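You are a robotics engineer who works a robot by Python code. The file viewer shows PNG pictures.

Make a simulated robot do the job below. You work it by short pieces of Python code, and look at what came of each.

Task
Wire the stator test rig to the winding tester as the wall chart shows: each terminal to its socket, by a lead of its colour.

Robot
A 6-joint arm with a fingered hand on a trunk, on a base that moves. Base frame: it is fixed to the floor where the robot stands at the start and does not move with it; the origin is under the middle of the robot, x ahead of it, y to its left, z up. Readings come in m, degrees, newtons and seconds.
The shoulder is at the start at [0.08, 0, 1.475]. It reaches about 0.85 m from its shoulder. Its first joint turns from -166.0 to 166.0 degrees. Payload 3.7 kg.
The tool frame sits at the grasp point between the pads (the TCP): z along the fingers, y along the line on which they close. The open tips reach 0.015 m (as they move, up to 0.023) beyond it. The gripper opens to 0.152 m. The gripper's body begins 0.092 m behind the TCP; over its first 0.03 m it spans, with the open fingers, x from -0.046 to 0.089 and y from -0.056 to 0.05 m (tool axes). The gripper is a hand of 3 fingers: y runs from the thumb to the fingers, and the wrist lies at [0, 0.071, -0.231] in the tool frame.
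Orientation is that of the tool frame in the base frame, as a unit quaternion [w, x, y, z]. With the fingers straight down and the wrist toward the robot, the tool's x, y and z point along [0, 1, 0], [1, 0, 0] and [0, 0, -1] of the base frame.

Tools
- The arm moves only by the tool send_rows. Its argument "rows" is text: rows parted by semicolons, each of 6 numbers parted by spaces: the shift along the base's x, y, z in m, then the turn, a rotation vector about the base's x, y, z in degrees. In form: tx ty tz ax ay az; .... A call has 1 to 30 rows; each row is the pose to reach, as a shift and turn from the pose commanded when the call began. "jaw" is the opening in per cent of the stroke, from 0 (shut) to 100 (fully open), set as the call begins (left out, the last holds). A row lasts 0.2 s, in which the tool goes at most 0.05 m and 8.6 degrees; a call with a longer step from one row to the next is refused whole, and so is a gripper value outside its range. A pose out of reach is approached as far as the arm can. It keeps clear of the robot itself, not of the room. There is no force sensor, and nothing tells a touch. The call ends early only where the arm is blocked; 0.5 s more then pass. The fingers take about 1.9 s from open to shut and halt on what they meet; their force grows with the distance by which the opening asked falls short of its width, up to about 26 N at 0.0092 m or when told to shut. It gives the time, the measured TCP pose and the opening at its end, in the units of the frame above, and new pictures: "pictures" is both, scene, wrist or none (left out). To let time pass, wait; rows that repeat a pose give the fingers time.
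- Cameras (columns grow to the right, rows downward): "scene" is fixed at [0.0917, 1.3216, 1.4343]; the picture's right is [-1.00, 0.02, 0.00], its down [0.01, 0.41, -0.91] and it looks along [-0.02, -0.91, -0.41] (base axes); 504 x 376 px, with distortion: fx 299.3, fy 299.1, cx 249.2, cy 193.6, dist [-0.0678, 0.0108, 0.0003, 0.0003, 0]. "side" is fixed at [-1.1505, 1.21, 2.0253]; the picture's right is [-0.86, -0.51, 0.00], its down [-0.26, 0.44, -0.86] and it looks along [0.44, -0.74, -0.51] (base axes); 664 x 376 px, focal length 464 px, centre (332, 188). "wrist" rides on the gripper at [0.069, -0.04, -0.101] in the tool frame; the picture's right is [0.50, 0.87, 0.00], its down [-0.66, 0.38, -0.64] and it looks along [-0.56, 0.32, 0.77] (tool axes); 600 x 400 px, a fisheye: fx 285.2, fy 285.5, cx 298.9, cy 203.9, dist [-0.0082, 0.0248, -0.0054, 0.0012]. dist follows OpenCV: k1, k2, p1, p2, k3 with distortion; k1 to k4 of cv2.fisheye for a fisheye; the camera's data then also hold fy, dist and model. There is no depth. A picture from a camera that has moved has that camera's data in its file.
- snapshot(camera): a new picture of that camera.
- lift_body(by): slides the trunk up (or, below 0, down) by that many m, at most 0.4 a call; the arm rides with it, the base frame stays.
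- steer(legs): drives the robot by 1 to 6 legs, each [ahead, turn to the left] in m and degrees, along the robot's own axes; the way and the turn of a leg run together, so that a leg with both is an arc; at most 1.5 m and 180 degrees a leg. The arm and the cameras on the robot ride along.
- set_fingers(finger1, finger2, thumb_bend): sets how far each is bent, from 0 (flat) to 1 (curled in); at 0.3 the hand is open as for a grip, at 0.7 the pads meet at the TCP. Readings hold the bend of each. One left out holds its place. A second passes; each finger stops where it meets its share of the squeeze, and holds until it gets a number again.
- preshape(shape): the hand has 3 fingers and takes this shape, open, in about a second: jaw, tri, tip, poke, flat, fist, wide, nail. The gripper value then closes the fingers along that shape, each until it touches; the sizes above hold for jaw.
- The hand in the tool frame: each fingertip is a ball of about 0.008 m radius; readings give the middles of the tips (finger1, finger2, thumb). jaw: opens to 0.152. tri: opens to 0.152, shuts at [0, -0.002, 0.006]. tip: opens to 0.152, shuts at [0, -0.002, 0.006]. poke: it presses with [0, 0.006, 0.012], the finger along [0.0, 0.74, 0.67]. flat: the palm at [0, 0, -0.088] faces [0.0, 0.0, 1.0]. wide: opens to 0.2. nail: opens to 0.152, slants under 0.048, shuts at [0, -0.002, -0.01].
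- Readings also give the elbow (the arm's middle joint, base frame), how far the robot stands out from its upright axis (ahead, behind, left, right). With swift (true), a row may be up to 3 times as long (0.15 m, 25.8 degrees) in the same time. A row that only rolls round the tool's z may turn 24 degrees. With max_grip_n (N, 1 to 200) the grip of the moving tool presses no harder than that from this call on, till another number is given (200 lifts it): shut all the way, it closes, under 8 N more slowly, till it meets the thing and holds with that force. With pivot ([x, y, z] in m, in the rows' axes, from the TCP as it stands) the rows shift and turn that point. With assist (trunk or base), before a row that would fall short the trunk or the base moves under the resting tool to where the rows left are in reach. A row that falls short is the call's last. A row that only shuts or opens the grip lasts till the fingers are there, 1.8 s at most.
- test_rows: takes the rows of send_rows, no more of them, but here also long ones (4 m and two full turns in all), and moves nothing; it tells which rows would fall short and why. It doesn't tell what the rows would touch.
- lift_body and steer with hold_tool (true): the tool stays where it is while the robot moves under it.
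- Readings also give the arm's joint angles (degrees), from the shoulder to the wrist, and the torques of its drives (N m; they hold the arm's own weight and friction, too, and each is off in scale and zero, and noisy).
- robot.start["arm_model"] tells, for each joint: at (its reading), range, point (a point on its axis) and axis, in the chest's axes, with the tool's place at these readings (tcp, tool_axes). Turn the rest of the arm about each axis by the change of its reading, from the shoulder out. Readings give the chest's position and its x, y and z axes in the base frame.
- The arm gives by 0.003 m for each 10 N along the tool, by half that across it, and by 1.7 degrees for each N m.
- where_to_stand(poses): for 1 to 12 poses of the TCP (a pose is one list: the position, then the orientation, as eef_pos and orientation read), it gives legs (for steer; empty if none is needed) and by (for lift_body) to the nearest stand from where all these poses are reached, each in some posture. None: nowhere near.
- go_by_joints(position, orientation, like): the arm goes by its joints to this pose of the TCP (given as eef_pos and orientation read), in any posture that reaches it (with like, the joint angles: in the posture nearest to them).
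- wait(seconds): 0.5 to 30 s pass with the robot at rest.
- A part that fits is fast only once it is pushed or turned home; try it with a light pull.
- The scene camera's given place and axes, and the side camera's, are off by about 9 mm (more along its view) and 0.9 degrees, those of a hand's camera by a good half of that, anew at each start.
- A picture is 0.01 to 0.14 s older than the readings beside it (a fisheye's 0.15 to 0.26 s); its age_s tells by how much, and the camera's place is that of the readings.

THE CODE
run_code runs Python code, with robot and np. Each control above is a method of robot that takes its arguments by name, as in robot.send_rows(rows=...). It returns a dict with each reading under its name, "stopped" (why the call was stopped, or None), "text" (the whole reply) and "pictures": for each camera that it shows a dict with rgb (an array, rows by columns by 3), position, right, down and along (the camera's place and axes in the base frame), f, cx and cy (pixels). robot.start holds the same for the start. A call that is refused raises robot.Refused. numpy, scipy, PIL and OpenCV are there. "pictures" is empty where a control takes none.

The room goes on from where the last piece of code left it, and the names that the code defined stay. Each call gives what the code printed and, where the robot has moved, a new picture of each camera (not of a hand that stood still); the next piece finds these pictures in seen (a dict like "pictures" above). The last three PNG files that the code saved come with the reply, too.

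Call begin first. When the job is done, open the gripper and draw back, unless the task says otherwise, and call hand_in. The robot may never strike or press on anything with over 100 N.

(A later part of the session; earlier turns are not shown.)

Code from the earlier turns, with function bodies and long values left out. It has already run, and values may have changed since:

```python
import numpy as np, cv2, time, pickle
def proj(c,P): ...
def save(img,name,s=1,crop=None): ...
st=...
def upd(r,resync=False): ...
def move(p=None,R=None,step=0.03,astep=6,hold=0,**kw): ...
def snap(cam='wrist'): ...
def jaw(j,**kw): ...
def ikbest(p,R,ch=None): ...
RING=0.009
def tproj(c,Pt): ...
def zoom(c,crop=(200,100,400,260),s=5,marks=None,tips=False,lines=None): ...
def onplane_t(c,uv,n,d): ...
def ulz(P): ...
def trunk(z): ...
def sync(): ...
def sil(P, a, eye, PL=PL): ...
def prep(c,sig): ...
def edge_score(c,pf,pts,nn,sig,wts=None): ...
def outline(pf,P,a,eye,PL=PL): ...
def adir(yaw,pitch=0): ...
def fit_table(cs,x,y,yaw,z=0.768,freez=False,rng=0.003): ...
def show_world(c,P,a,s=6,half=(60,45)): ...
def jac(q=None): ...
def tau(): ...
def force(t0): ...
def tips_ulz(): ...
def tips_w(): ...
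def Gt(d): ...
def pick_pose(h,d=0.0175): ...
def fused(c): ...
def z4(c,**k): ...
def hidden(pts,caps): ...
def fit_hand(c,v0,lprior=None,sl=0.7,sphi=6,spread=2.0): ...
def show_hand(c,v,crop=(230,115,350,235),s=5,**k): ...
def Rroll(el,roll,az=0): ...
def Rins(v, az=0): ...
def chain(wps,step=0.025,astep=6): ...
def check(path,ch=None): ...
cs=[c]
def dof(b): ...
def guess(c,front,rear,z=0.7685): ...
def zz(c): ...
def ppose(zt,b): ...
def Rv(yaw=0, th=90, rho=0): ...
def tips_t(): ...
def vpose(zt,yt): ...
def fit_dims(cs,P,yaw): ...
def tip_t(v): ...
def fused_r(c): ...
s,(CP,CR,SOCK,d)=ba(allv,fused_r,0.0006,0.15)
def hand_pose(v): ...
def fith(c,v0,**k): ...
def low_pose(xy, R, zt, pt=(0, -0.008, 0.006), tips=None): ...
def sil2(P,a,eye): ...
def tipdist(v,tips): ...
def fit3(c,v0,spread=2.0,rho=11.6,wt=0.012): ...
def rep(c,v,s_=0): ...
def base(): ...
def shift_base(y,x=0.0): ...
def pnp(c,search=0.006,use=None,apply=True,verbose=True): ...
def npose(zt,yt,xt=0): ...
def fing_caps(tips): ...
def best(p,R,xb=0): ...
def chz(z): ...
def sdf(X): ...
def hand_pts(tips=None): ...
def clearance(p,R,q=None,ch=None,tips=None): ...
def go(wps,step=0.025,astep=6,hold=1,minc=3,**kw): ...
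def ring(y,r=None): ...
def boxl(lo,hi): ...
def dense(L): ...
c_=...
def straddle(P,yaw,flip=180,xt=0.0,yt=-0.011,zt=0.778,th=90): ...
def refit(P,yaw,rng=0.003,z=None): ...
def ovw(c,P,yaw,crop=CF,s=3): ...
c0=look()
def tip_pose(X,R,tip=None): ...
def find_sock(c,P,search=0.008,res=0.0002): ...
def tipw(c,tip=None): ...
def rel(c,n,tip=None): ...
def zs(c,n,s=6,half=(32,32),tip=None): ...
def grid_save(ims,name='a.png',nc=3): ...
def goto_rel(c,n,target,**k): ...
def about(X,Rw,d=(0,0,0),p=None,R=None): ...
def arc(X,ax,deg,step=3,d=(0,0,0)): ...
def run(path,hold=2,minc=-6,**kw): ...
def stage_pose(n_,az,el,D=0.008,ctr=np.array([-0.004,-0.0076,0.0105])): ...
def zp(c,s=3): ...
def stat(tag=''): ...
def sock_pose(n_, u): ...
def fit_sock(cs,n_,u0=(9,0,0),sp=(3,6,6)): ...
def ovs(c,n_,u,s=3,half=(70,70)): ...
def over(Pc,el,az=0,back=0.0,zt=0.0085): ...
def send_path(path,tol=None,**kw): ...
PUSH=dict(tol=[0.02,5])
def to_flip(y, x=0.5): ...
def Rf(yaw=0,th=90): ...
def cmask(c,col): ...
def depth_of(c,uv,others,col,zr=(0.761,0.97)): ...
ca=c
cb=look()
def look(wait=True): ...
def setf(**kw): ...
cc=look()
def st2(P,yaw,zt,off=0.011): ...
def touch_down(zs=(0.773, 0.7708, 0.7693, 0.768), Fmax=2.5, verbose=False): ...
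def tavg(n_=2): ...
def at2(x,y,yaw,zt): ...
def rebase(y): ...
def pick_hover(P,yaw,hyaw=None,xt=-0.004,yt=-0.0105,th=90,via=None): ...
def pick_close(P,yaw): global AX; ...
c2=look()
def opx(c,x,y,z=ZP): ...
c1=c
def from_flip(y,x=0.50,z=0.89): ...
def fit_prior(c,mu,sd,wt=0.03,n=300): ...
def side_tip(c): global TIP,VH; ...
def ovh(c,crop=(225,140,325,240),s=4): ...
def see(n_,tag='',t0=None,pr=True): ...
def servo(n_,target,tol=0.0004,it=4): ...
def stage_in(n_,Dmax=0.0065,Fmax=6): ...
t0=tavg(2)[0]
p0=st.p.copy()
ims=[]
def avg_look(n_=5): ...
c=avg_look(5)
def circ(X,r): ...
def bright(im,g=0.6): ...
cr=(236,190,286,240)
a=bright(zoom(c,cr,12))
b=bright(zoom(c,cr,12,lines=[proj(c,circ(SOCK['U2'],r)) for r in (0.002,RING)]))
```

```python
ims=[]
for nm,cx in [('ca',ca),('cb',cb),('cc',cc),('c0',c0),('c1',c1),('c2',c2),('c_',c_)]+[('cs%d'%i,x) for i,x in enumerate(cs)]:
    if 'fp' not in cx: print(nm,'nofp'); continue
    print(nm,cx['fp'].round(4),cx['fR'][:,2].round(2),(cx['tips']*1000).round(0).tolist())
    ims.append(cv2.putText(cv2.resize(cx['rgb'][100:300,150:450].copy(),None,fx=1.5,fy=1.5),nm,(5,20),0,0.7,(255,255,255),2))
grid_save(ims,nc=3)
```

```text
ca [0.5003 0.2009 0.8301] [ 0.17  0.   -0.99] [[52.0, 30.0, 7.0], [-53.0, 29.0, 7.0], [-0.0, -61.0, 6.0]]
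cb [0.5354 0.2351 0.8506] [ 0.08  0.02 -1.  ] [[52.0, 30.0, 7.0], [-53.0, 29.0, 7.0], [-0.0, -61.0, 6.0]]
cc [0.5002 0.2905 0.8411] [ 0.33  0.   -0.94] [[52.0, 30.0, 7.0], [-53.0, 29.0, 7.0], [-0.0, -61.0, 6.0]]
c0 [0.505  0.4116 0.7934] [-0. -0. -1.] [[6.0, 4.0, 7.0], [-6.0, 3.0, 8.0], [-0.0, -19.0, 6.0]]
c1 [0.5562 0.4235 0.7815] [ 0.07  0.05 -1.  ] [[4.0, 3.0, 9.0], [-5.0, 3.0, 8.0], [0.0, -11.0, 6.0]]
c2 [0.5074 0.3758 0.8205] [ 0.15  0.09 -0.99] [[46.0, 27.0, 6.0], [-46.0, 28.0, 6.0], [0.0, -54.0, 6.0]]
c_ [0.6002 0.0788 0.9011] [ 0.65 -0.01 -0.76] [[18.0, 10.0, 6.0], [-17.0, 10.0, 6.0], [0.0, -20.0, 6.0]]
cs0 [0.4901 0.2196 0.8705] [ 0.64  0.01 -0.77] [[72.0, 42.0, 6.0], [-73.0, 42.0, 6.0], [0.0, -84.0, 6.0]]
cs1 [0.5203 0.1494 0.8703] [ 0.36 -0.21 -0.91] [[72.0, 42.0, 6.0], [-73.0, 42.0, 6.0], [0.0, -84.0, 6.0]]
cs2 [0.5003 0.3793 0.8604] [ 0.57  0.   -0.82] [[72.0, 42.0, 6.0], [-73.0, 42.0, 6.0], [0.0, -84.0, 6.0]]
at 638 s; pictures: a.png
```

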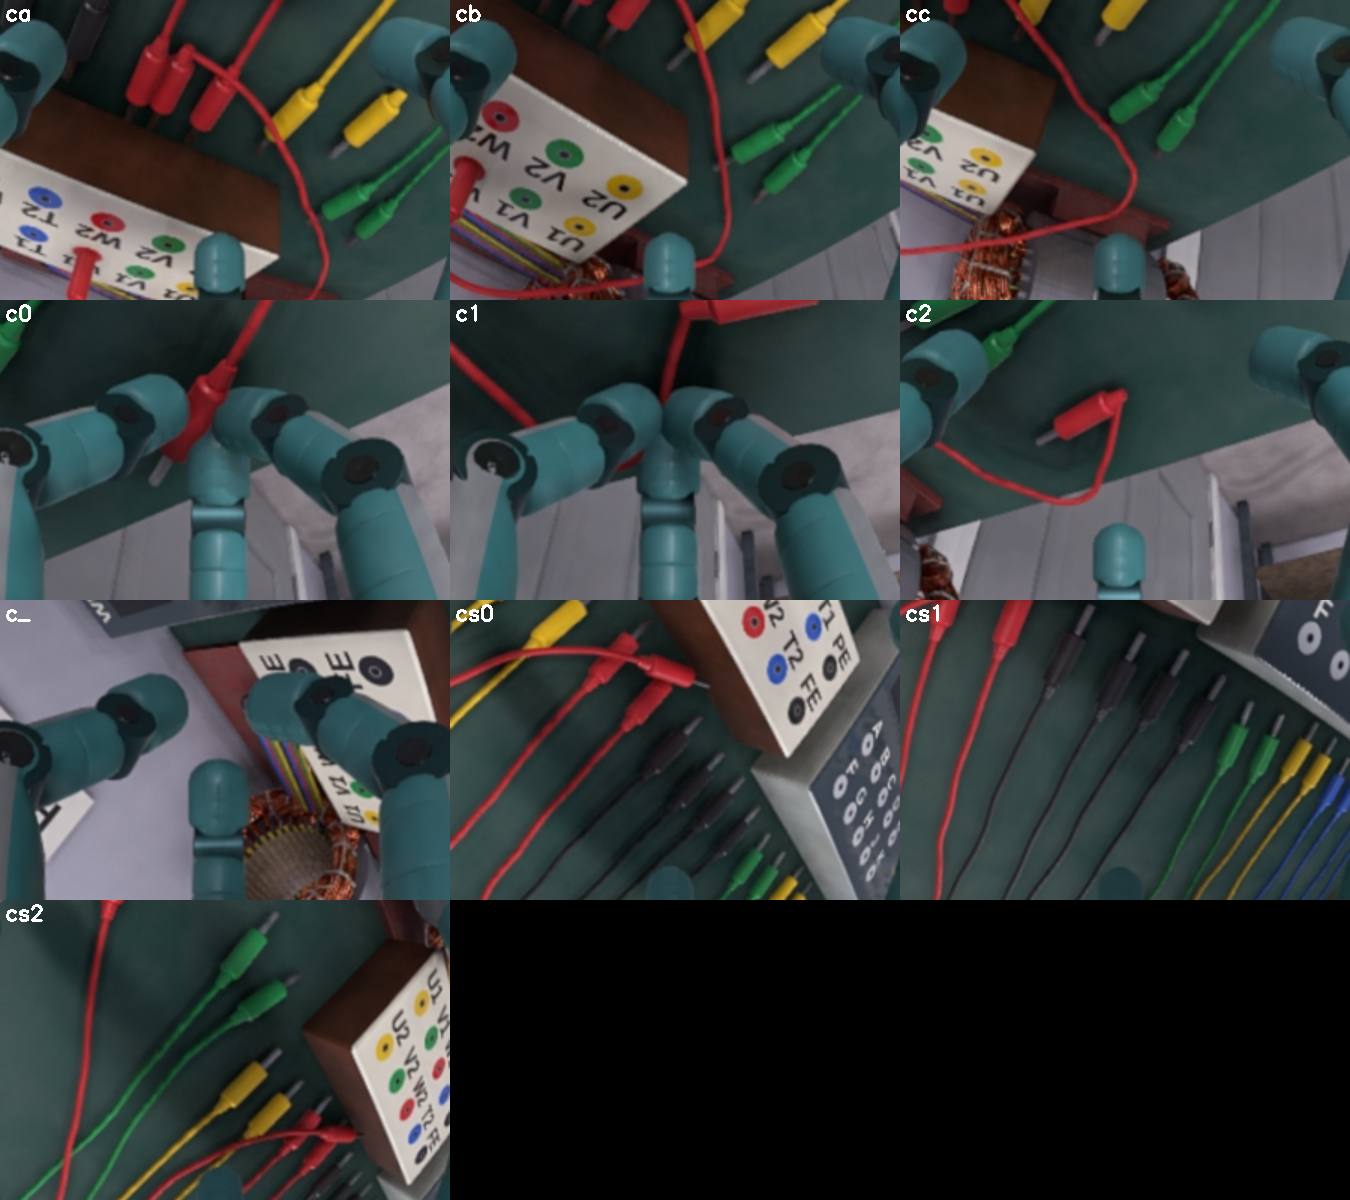

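```python
cr=(236,190,286,240)
def zb(c,n_='U2',cr=cr,s=6): return bright(zoom(c,cr,s,marks=[proj(c,SOCK[n_])[0]]))
ims=[zb(c)]
jaw(0,max_grip_n=10)
move(st.p+[0,0,0.003],hold=2,**PUSH); c,F=see('U2','up',t0); ims.append(zb(c)); print(tips_t())
move(st.p+[0,0,0.0015],hold=2,**PUSH); c,F=see('U2','up',t0); ims.append(zb(c)); print(tips_t())
grid_save(ims,nc=4)
```

```text
up [-0.7 -0.1 -4.8] dev [0.3 1.3 0.3] F [0.2 0.9 0.9] 
[[5.9, 2.2, 7.5], [-6.1, 3.1, 7.2], [-0.7, -15.9, 4.1]]
up [-1.2 -0.  -3.1] dev [-0.1  1.3  0.6] F [ 0.8  1.  -1. ] 
[[5.6, 2.6, 8.4], [-6.1, 4.0, 9.3], [0.6, -10.1, 6.8]]
at 641 s; pictures: scene, wrist, side, a.png
```

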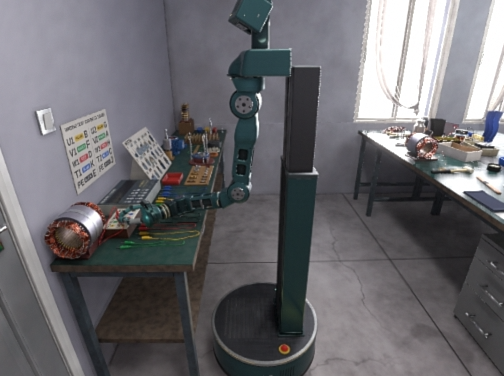

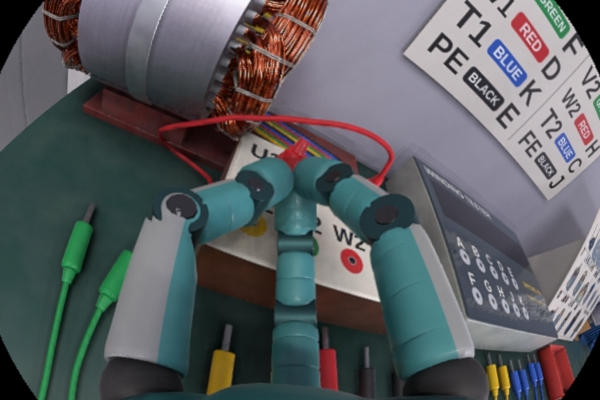

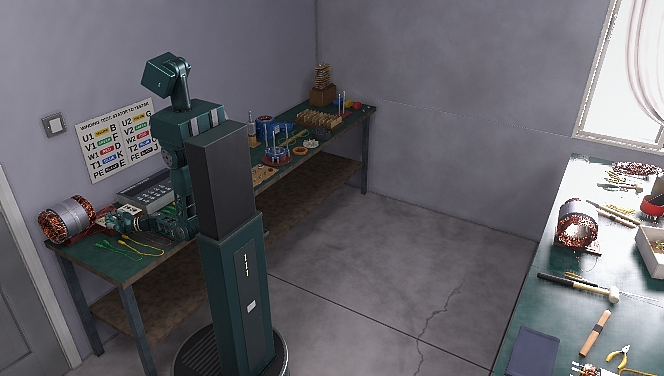

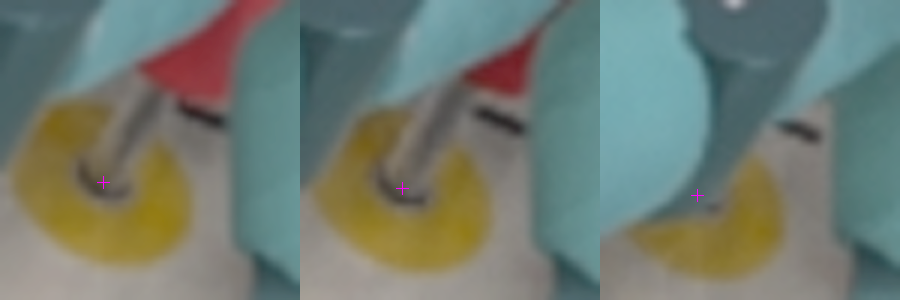

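```python
move(st.p+[-0.005,0,0.002],step=0.002,hold=1); c=look(); ims=[zp(c)]
move(st.p+[-0.004,0,0.004],step=0.002,hold=1)
setf(finger1=0.58,finger2=0.6,thumb_bend=0.55)
c=avg_look(3); pnp(c); u,s_=fit_sock([c],'U2',u0=(3,5,2),sp=(2,6,5)); print(u,s_); ims+= [zp(c),ovs(c,'U2',u)]
grid_save(ims); cA=c
```

```text
pnp n=10 med 0.06 px max 0.1; true-cmd [-0.4  1.5  2. ] [-0.1  -0.27 -0.06]
[-0.4681 -2.7472  3.0792] 2.8530501922125096
at 648 s; pictures: scene, wrist, side, a.png
```

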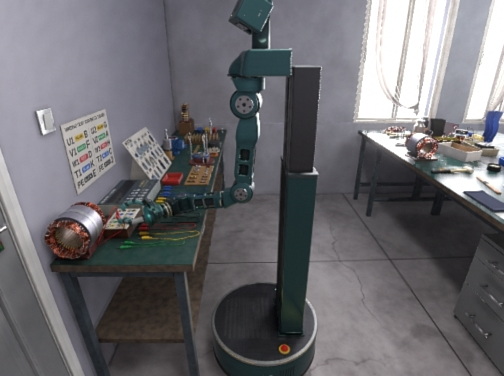

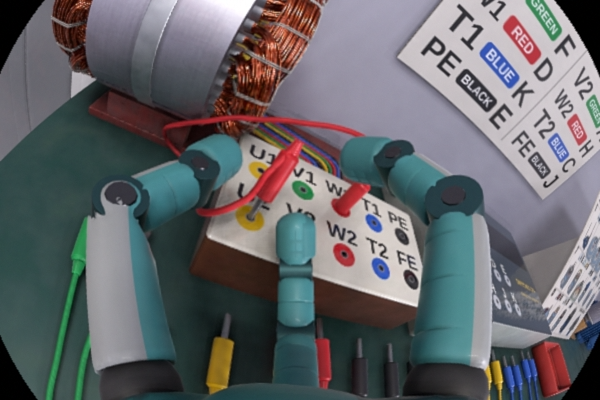

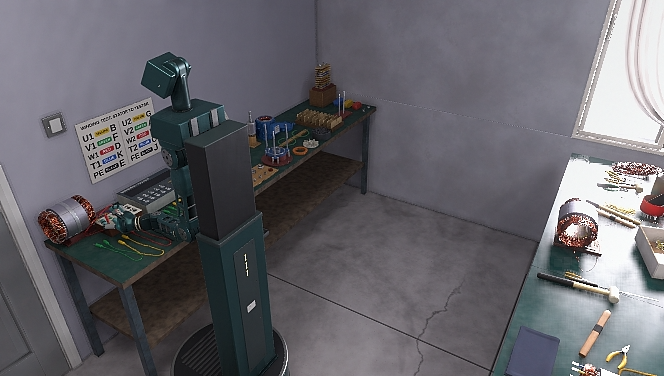

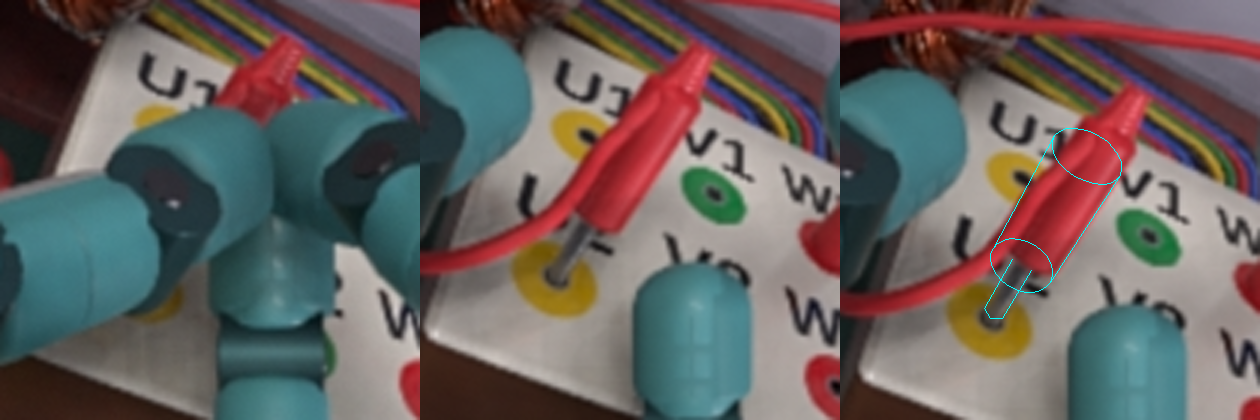

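```python
n='U2'
Pc,a=sock_pose(n,(2,3,2)); print(Pc, st.p)
for el,az in ((25,0),(45,-10),(65,-20),(85,-30),(88,-30),(88,-45)):
    p,R=over(Pc,el,az,0.008); q,m=ikbest(p,R); print(el,az,round(m),clearance(p,R,q))
go([over(Pc,25,0,0.010),over(Pc,45,-10,0.012)],step=0.01,astep=4,minc=-2)
cB=avg_look(2); pnp(cB)
u,s_=fit_sock([cA,cB],n,u0=(2,3,2),sp=(2,5,5)); print(u,s_); grid_save([ovs(cA,n,u),ovs(cB,n,u),zp(cB)])
```

```text
[0.6008 0.2595 0.8403] [0.5842 0.2486 0.8484]
25 0 49 (15.8, 'dj1', 'box')
45 -10 43 (30.5, 'dj1', 'box')
65 -20 34 (25.3, 'dj2', 'stator')
85 -30 27 (7.9, 'mid2', 'stator')
88 -30 26 (6.1, 'mid2', 'stator')
88 -45 32 (-4.2, 'mid2', 'stator')
pnp n=12 med 0.05 px max 0.1; true-cmd [0.8 1.  0.5] [-0.1  -0.03  0.13]
[ 2.5362 22.1503 -4.9715] 2.7468687922540176
at 652 s; pictures: scene, wrist, side, a.png
```

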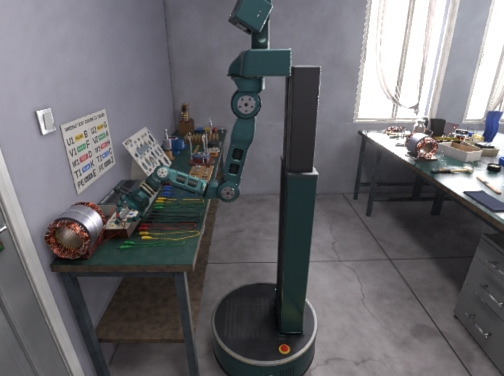

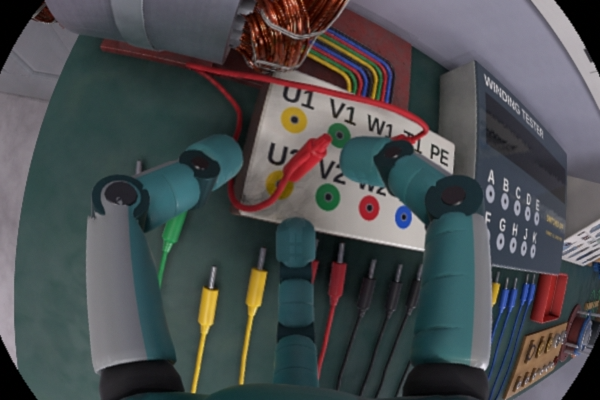

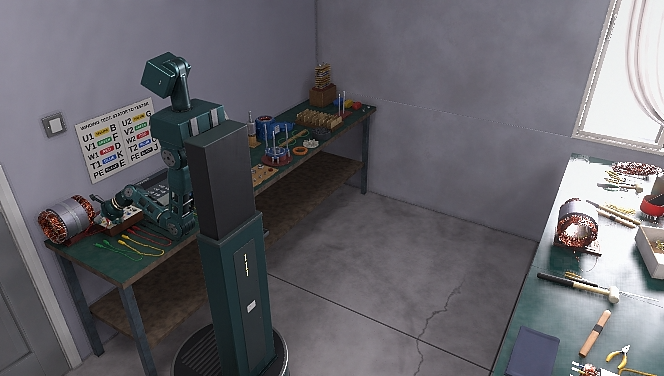

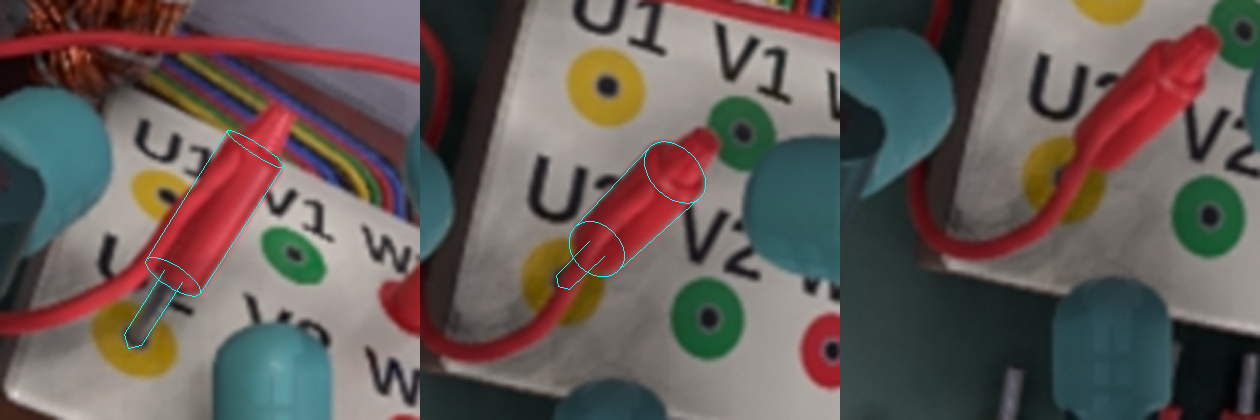

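```python
Pc,a=sock_pose(n,u); print(Pc,a)
setf(finger1=0.60,finger2=0.61,thumb_bend=0.60); print(tips_t())
for el,az in ((65,-20),(80,-20),(85,-25),(88,-25)):
    p,R=over(Pc,el,az,0.0); q,m=ikbest(p,R); print(el,az,round(m),clearance(p,R,q))
go([over(Pc,65,-20,0.012),over(Pc,84,-22,0.010)],step=0.01,astep=4,minc=-1)
cC=avg_look(2); pnp(cC)
u2,s_=fit_sock([cB,cC],n,u0=u,sp=(1.5,4,4)); print(u2,s_); grid_save([ovs(cC,n,u2),zp(cC)])
```

```text
[0.6104 0.256  0.8376] [-0.3758  0.0803 -0.9232]
[[24.3, 14.0, 6.8], [-21.7, 12.8, 6.9], [0.0, -27.7, 5.5]]
65 -20 37 (14.8, 'dj2', 'stator')
80 -20 27 (7.2, 'cam', 'stator')
85 -25 28 (2.1, 'kn2', 'stator')
88 -25 27 (-0.1, 'kn2', 'stator')
pnp n=9 med 0.03 px max 0.0; true-cmd [1.  1.5 0. ] [ 0.05 -0.17  0.01]
[ 3.6033 23.6265 -5.8698] 2.4691603872477743
at 656 s; pictures: scene, wrist, side, a.png
```

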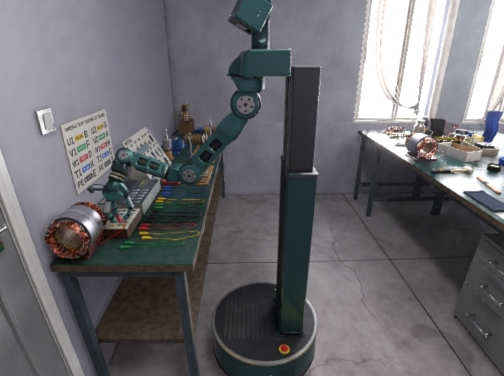

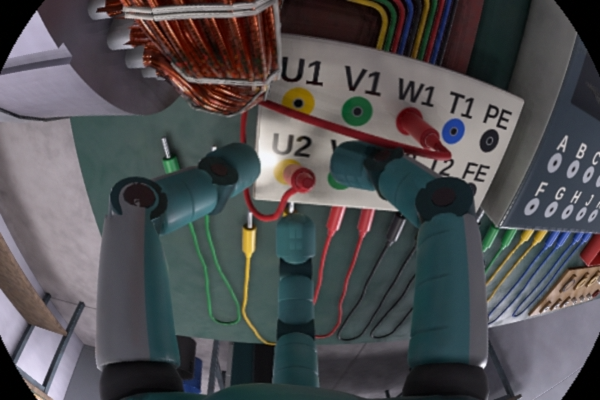

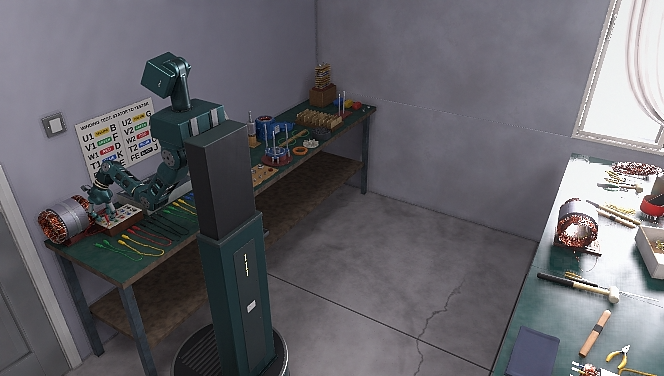

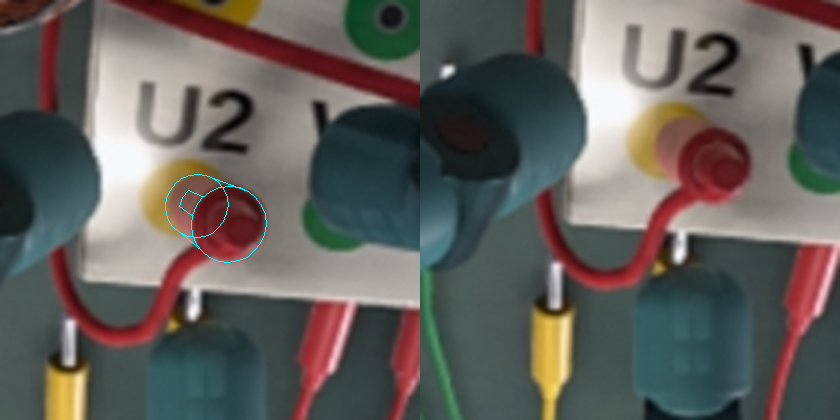

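```python
Pc,a=sock_pose(n,(3,23,-4.5)); dev=cC['fp']-cC['cp']
p,R=over(Pc+[-0.001,0,0],84,-22,0.0); move(p-dev,R,step=0.005,hold=1)
jaw(12,max_grip_n=5); jaw(12); print(tips_t()); c=look(); ims=[zp(c)]
jaw(7); jaw(7); print(tips_t()); c=look(); ims.append(zp(c))
grid_save(ims)
```

```text
[[14.7, 9.1, 5.8], [-15.0, 8.4, 5.8], [0.7, -16.7, 5.7]]
[[12.4, 6.4, 4.5], [-9.7, 5.2, 5.0], [-0.6, -13.7, 6.4]]
at 661 s; pictures: scene, wrist, side, a.png
```

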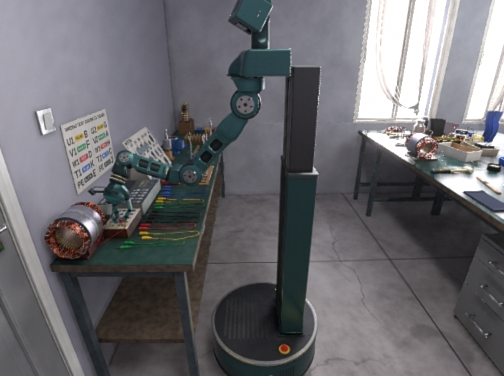

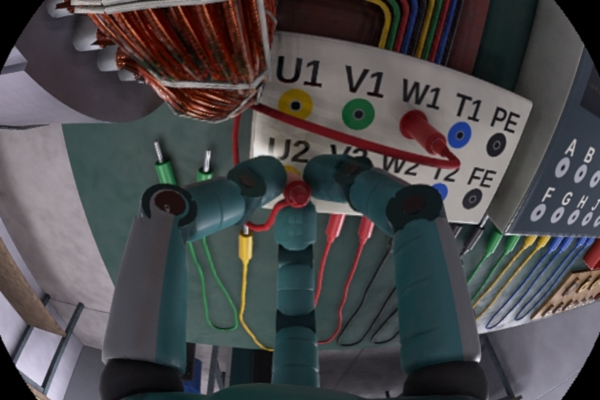

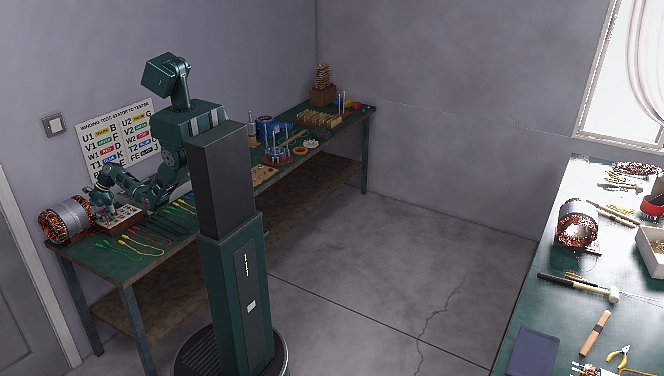

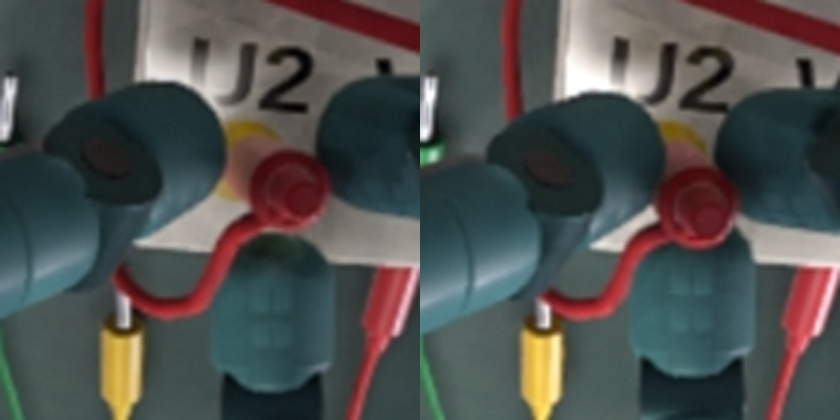

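```python
jaw(10); jaw(10); print(tips_t())
Pu,_=sock_pose(n,(3,0,0)); p,R=over(Pu,89,-22,0.0); print(clearance(p,R))
move(p-dev,R,step=0.002,astep=1.5,hold=2); c=look(); pnp(c); ims=[zp(c)]
print('axis at tips rel socket',((c['fp']+c['fR']@[0,0,0.006]-SOCK[n])*1000).round(1))
jaw(0,max_grip_n=6); jaw(0); upd(robot.wait(seconds=0.5)); print(tips_t()); c=look(); pnp(c); ims.append(zp(c))
u,s_=fit_sock([c],n,u0=(3,0,0),sp=(1.5,4,4)); print(u,s_); ims.append(ovs(c,n,u))
grid_save(ims)
```

```text
[[14.7, 7.6, 7.2], [-13.9, 7.3, 5.7], [0.1, -16.3, 7.0]]
(2.6, 'cam', 'stator')
pnp n=8 med 0.04 px max 0.1; true-cmd [0.8 1.  0.1] [ 0.09  0.01 -0.03]
axis at tips rel socket [-0.3 -0.5 31.8]
[[9.9, 5.9, 5.7], [-9.6, 6.0, 5.6], [-0.1, -12.1, 6.3]]
pnp n=9 med 0.04 px max 0.1; true-cmd [0.8 1.1 0.2] [ 0.08  0.   -0.03]
[-0.3394  4.6512 -1.2266] 2.0902967809278667
at 666 s; pictures: scene, wrist, side, a.png
```

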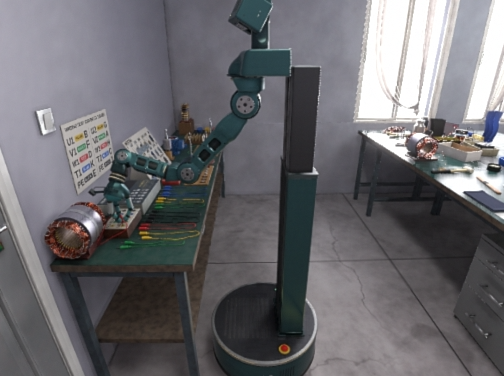

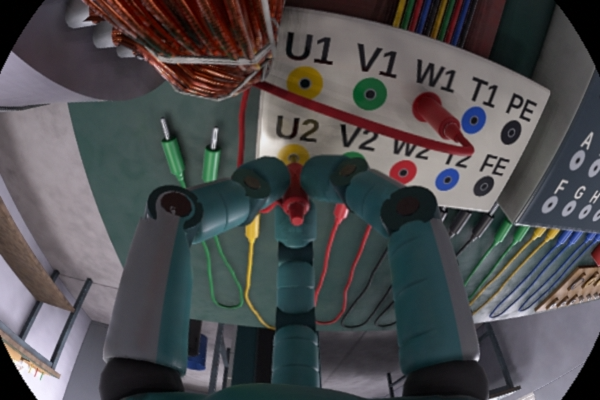

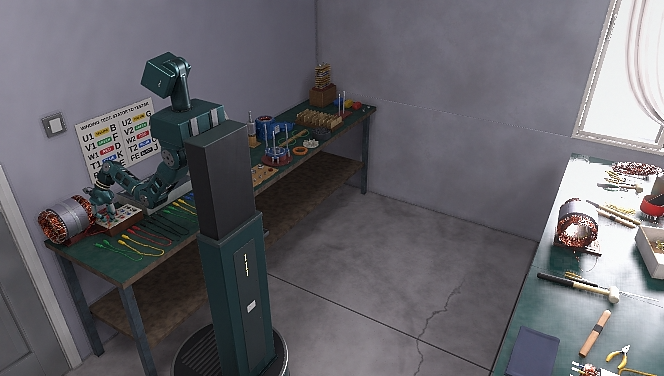

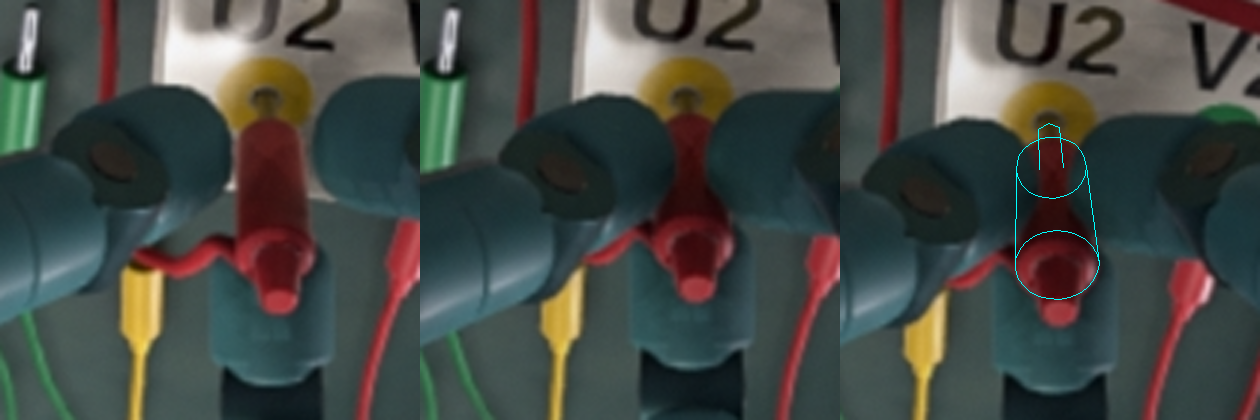

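```python
jaw(0,max_grip_n=9)
TIP=c['fR'].T@(SOCK[n]-[0,0,0.0015]-c['fp']); print(TIP*1000,tproj(c,TIP))
move(st.p+[0,0,0.006],step=0.002); move(st.p+[-0.004,-0.004,0.012],step=0.005,hold=1)
c=look(); ims=[zoom(c,(255,125,335,235),4,marks=tproj(c,TIP))]; print(tips_t())
go([([0.585,0.225,0.90],Rv(-30,80)),([0.60,0.16,0.97],Rv(-40,78))],step=0.015,astep=4,minc=0)
c=look(); ims.append(zoom(c,(255,125,335,235),4,marks=tproj(c,TIP))); print(tips_t()); grid_save(ims)
```

```text
[-0.4863 -0.4594 39.359 ] [[293.1399 156.2014]]
[[9.9, 5.9, 5.7], [-9.6, 6.0, 5.6], [-0.1, -12.1, 6.3]]
[[9.9, 5.9, 5.7], [-9.6, 6.0, 5.6], [-0.1, -12.1, 6.3]]
at 672 s; pictures: scene, wrist, side, a.png
```

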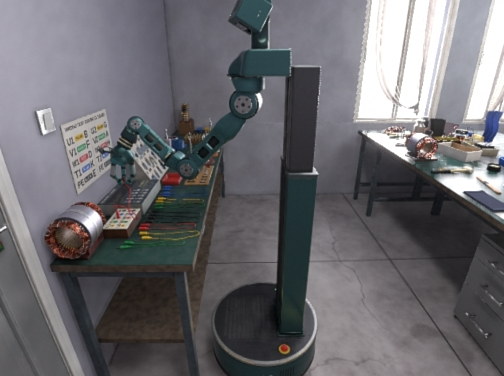

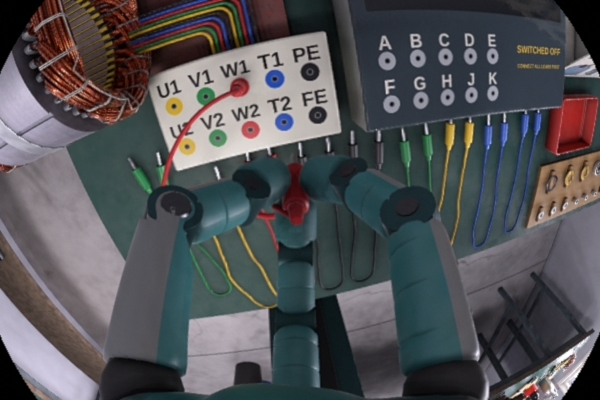

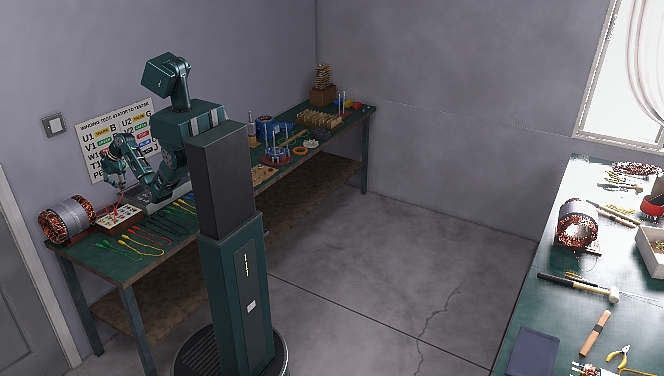

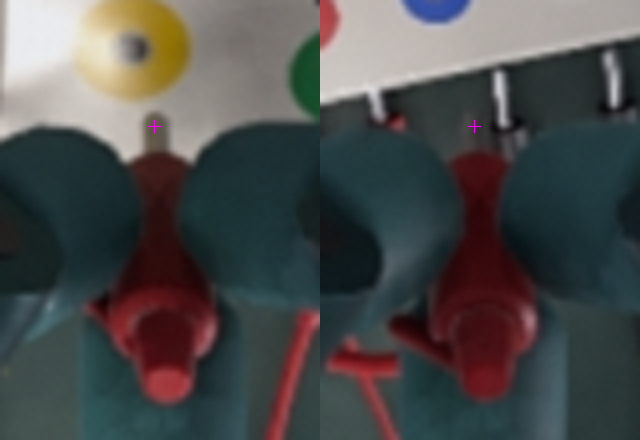

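```python
TIP=onplane_t(c,[[293.2,154.8]],[0,0,1],0.039)[0]; print(TIP*1000)
print({k:SOCK[k].round(4).tolist() for k in 'ADFK'})
for zc in (1.15,1.2,1.25,1.29):
    o=[]
    for az in (-30,-45,-60,-90):
        R=Rv(az,90); o.append([round(ikbest(tip_pose(SOCK['D']+[0,0,dz],R),R,chz(zc))[1]) for dz in (0.05,0,-0.03)])
    print(zc,o,[round(ikbest(np.array(p),Rv(-40,el),chz(zc))[1]) for p,el in (([0.72,-0.12,0.95],55),([0.74,-0.10,0.93],50),([0.72,0.0,0.95],60))])
def outside(s=3):
    a=snap('scene')['rgb'][150:280,40:230]; b=snap('side')['rgb'][150:280,30:240]
    return np.hstack([cv2.resize(x,None,fx=s,fy=s,interpolation=cv2.INTER_CUBIC) for x in (a,b)])
save(outside(),'a.png')
```

```text
[ 0.5323 -0.983  39.    ]
{'A': [0.6436, 0.0477, 0.8201], 'D': [0.6433, -0.0543, 0.8201], 'F': [0.5997, 0.0478, 0.8201], 'K': [0.5992, -0.0882, 0.8201]}
1.15 [[-99, -99, -99], [21, 22, -99], [23, 28, 31], [16, 18, 19]] [35, 41, 26]
1.2 [[-99, -99, -99], [22, -99, -99], [28, 34, 28], [18, 20, 22]] [40, 47, 31]
1.25 [[-99, -99, -99], [-99, -99, -99], [34, 19, -99], [20, 23, 26]] [41, 42, 38]
1.29 [[-99, -99, -99], [-99, -99, -99], [25, -99, -99], [23, 27, 24]] [33, 32, 43]
at 672 s; pictures: a.png
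```

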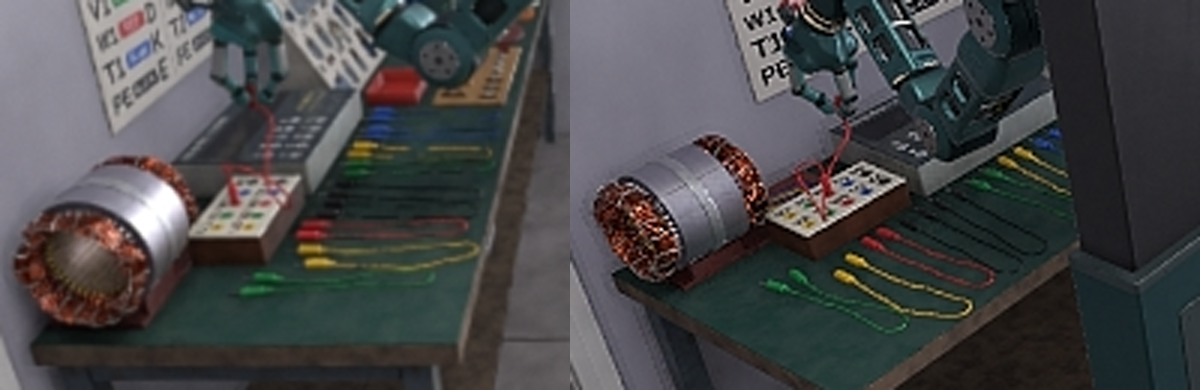

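```python
go([([0.66,0.05,0.98],Rv(-50,70)),([0.715,-0.08,0.96],Rv(-55,62))],step=0.015,astep=4)
c=look(); print(tips_t()); a1=outside()
go([([0.725,-0.10,0.90],Rv(-60,60))],step=0.015,astep=4); c=look()
save(np.vstack([a1,outside()]),'a.png')
```

```text
[[9.9, 5.9, 5.7], [-9.6, 6.0, 5.6], [-0.1, -12.1, 6.3]]
Traceback (most recent call last):
  File "code112", line 3, in <module>
    go([([0.725,-0.10,0.90],Rv(-60,60))],step=0.015,astep=4); c=look()
    ~~^^^^^^^^^^^^^^^^^^^^^^^^^^^^^^^^^^^^^^^^^^^^^^^^^^^^^^
RuntimeError: path margin -99 jump 8
at 677 s; pictures: scene, wrist, side
```

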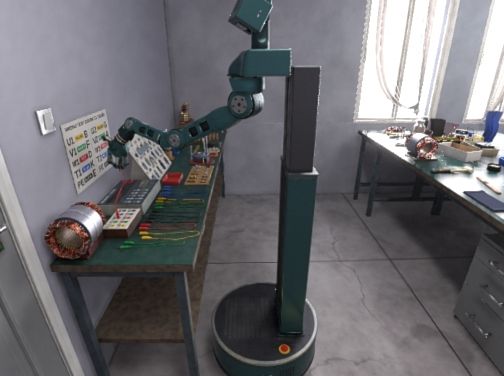

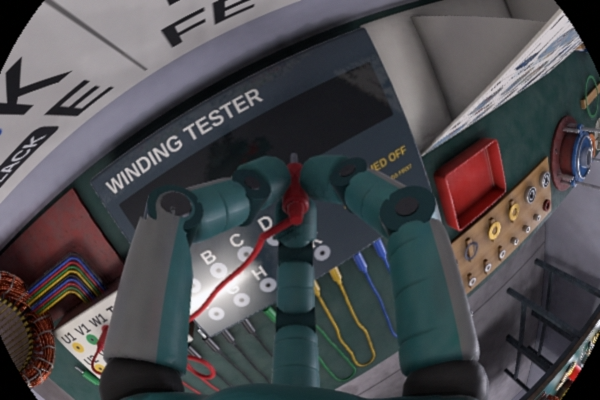

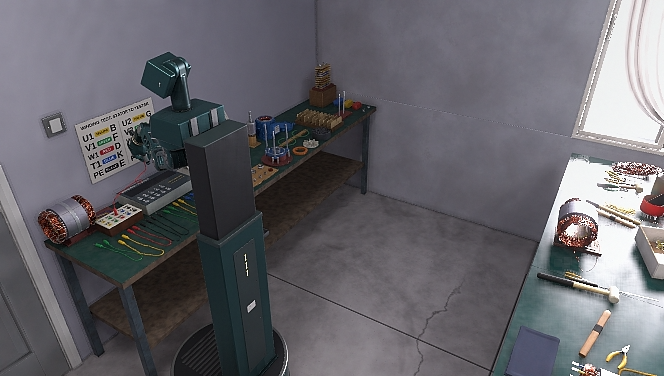

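```python
trunk(1.2); c=look(); print(st.p, tips_t())
a1=outside()
go([([0.72,-0.085,0.905],Rv(-62,62))],step=0.015,astep=4); c=look()
save(np.vstack([a1,outside()]),'a.png')
```

```text
[ 0.7152 -0.0786  0.9602] [[9.9, 5.9, 5.7], [-9.6, 6.0, 5.6], [-0.1, -12.1, 6.3]]
at 681 s; pictures: scene, wrist, side, a.png
```

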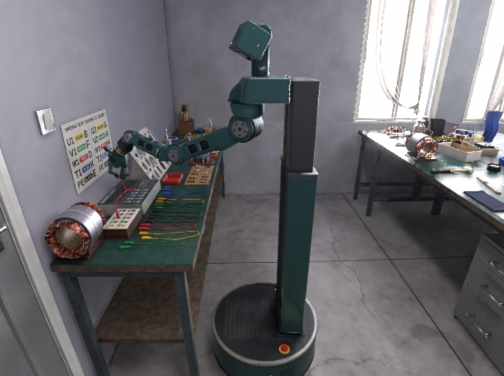

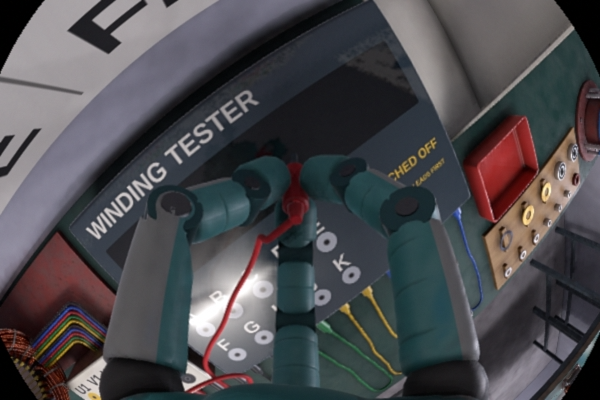

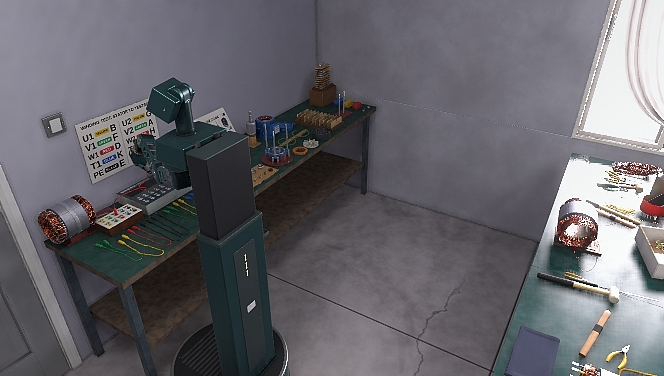

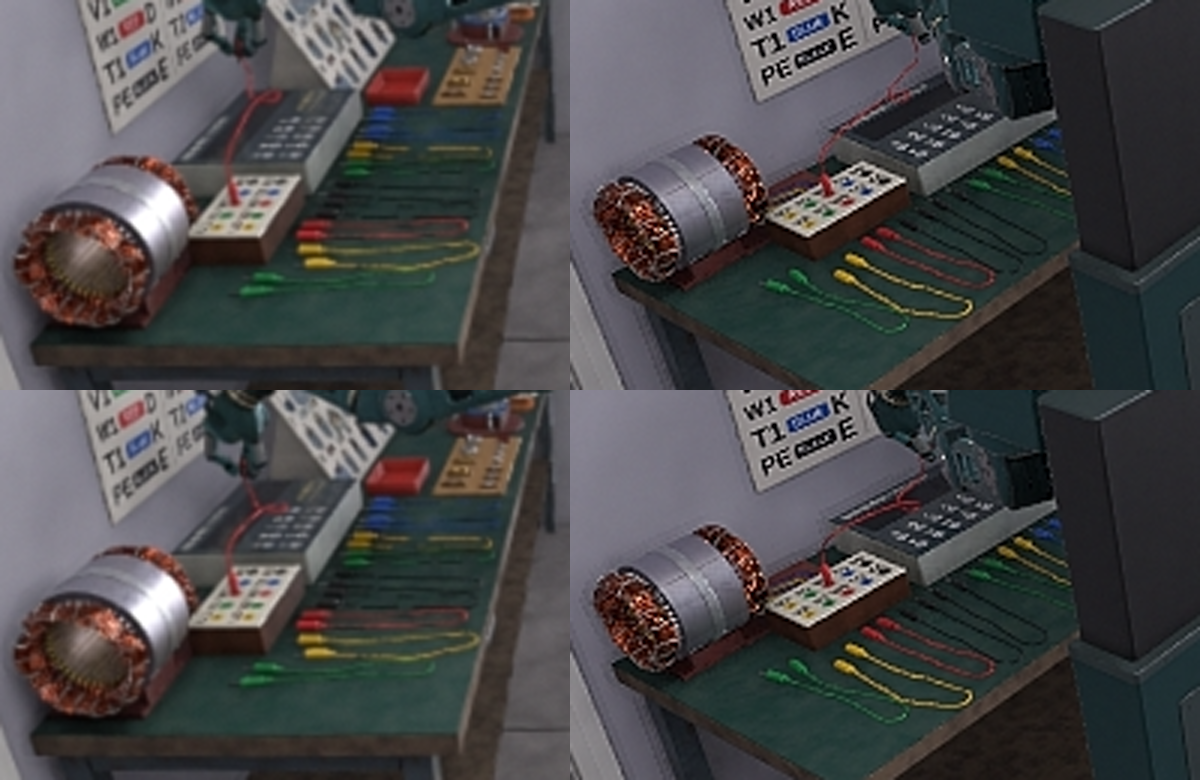

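```python
n='D'; R=Rv(-75,90)
print([ (round(ikbest(tip_pose(SOCK[n]+[0,0,dz],R),R)[1]),clearance(tip_pose(SOCK[n]+[0,0,dz],R),R)) for dz in (0.03,0,-0.02,-0.035)])
go([([0.68,-0.07,0.905],Rv(-70,78)),(tip_pose(SOCK[n]+[0,0,0.02],R),R)],step=0.012,astep=4)
jaw(0,max_grip_n=16); c,F=see(n,'above'); print(tips_t())
ims=[zoom(c,(255,115,335,225),4,marks=[tproj(c,TIP)[0],proj(c,SOCK[n])[0]])]
c=servo(n,[0,0,0.003]); ims.append(zoom(c,(255,115,335,225),4,marks=[tproj(c,TIP)[0],proj(c,SOCK[n])[0]])); grid_save(ims)
```

```text
[(34, (75.8, 'dj2', 'tester')), (37, (45.8, 'dj2', 'tester')), (39, (25.8, 'dj2', 'tester')), (40, (10.8, 'dj2', 'tester'))]
above [-0.5  0.2 20. ] dev [-0.6  0.2  0. ] F [0. 0. 0.] 
[[9.9, 5.9, 5.7], [-9.5, 5.0, 7.0], [-0.4, -10.5, 5.6]]
servo 3 [0.8 0.7 3.6]
at 690 s; pictures: scene, wrist, side, a.png
```

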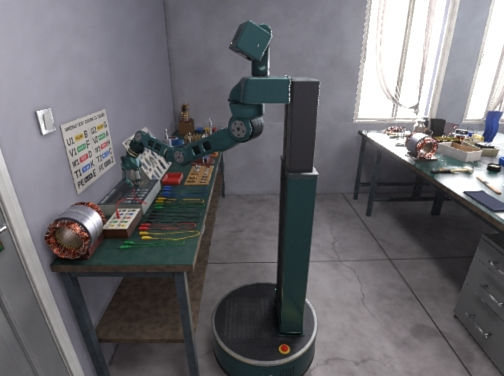

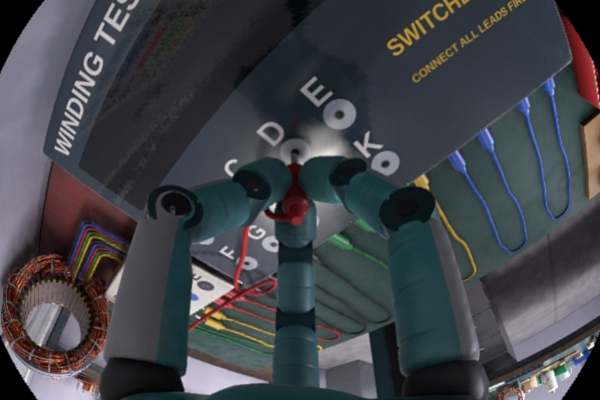

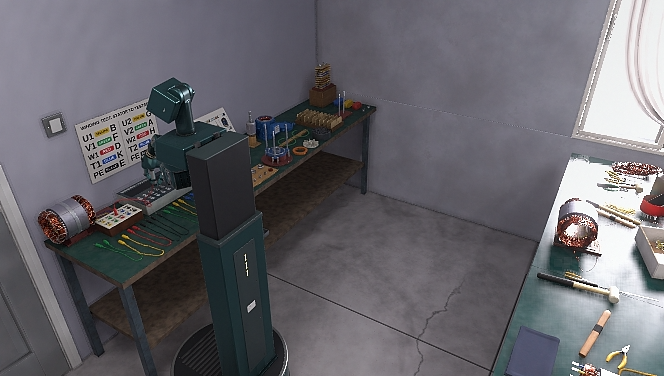

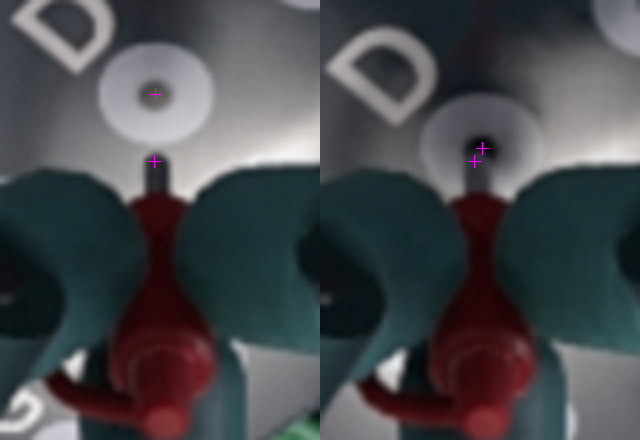

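```python
src='''
def zt_(c,n_,s=3): return zoom(c,(255,115,335,225),s,marks=[tproj(c,TIP)[0],proj(c,SOCK[n_])[0]])
def push_in(n_,Fstop=17,verbose=True):
    t0=tavg(2)[0]; ims=[]; log=[]
    c,F=see(n_,'start',t0)
    # enter
    for k in range(3):
        r_=rel(c,n_)/1000
        if r_[2]<-0.0035: break
        move(st.p+[-0.6*r_[0],-0.6*r_[1],-0.0025],hold=1,**PUSH); c,F=see(n_,'enter',t0)
        if F[2]>6: 
            print('blocked at the mouth'); return c,[zt_(c,n_)],t0,False
    ims.append(zt_(c,n_))
    for k in range(14):
        dev=(c['fp']-c['cp']); r_=rel(c,n_)/1000
        stp=0.004 if (F[2]<9 and r_[2]>-0.011) else 0.0025
        move(st.p+[0,0,-stp],step=0.002,hold=1,**PUSH); c,F=see(n_,'push',t0)
        d=-rel(c,n_)[2]
        if F[2]>Fstop or (d<9 and F[2]>11): break
    ims.append(zt_(c,n_)); print(tips_t()); return c,ims,t0,True
'''
open('/workdir/runs/start0/h37.py','w').write(src); exec(src)
TIP=onplane_t(c,[[293.9,154.8]],[0,0,1],0.039)[0]
c=servo(n,[0,0,0.002]); c,ims,t0,ok=push_in(n); grid_save(ims)
```

```text
servo 3 [ 0.3 -0.5  2.6]
start [ 0.2 -0.4  2.5] dev [-0.1 -0.3 -0.4] F [ 0.3  0.2 -0.8] 
enter [-0.2 -0.1  0. ] dev [-0.4 -0.2 -0.4] F [ 0.3 -0.6  0.3] 
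enter [ 0.2 -0.4 -2.4] dev [-0.1 -0.6 -0.3] F [ 0.5 -0.4 -0. ] 
enter [-0.3 -0.1 -3.9] dev [-0.5 -0.5  0.6] F [ 1.  -0.8  2.3] 
push [ 0.6 -0.  -8. ] dev [ 0.3 -0.4  0.5] F [ 0.6 -0.7  3.6] NO PNP
push [  0.5  -0.  -11.6] dev [ 0.2 -0.4  1. ] F [ 0.2 -0.2  5. ] NO PNP
push [ -0.1  -0.6 -11.8] dev [-0.4 -0.9  3.3] F [0.4 0.2 7.6] NO PNP
push [  1.2  -0.3 -12.3] dev [ 0.8 -0.6  5.2] F [ 0.5 -0.7  9.1] NO PNP
push [  1.4  -0.  -13.2] dev [ 0.9 -0.3  6.9] F [-0.  -0.6 12. ] NO PNP
push [  1.4   0.1 -16.8] dev [ 1.  -0.2  5.7] F [1.2 0.1 9.3] NO PNP
push [  1.   -0.1 -17.1] dev [ 0.5 -0.4  8. ] F [ 0.6  0.3 12.6] NO PNP
push [  1.2  -0.3 -17.6] dev [ 0.8 -0.6  9.9] F [ 0.1  0.9 15.7] NO PNP
push [  1.4  -0.2 -17.9] dev [ 0.9 -0.6 12.2] F [-0.3  1.2 17.3] NO PNP
[[9.4, 5.1, 4.6], [-9.0, 5.1, 5.2], [0.0, -10.8, 5.1]]
at 711 s; pictures: scene, wrist, side, a.png
```

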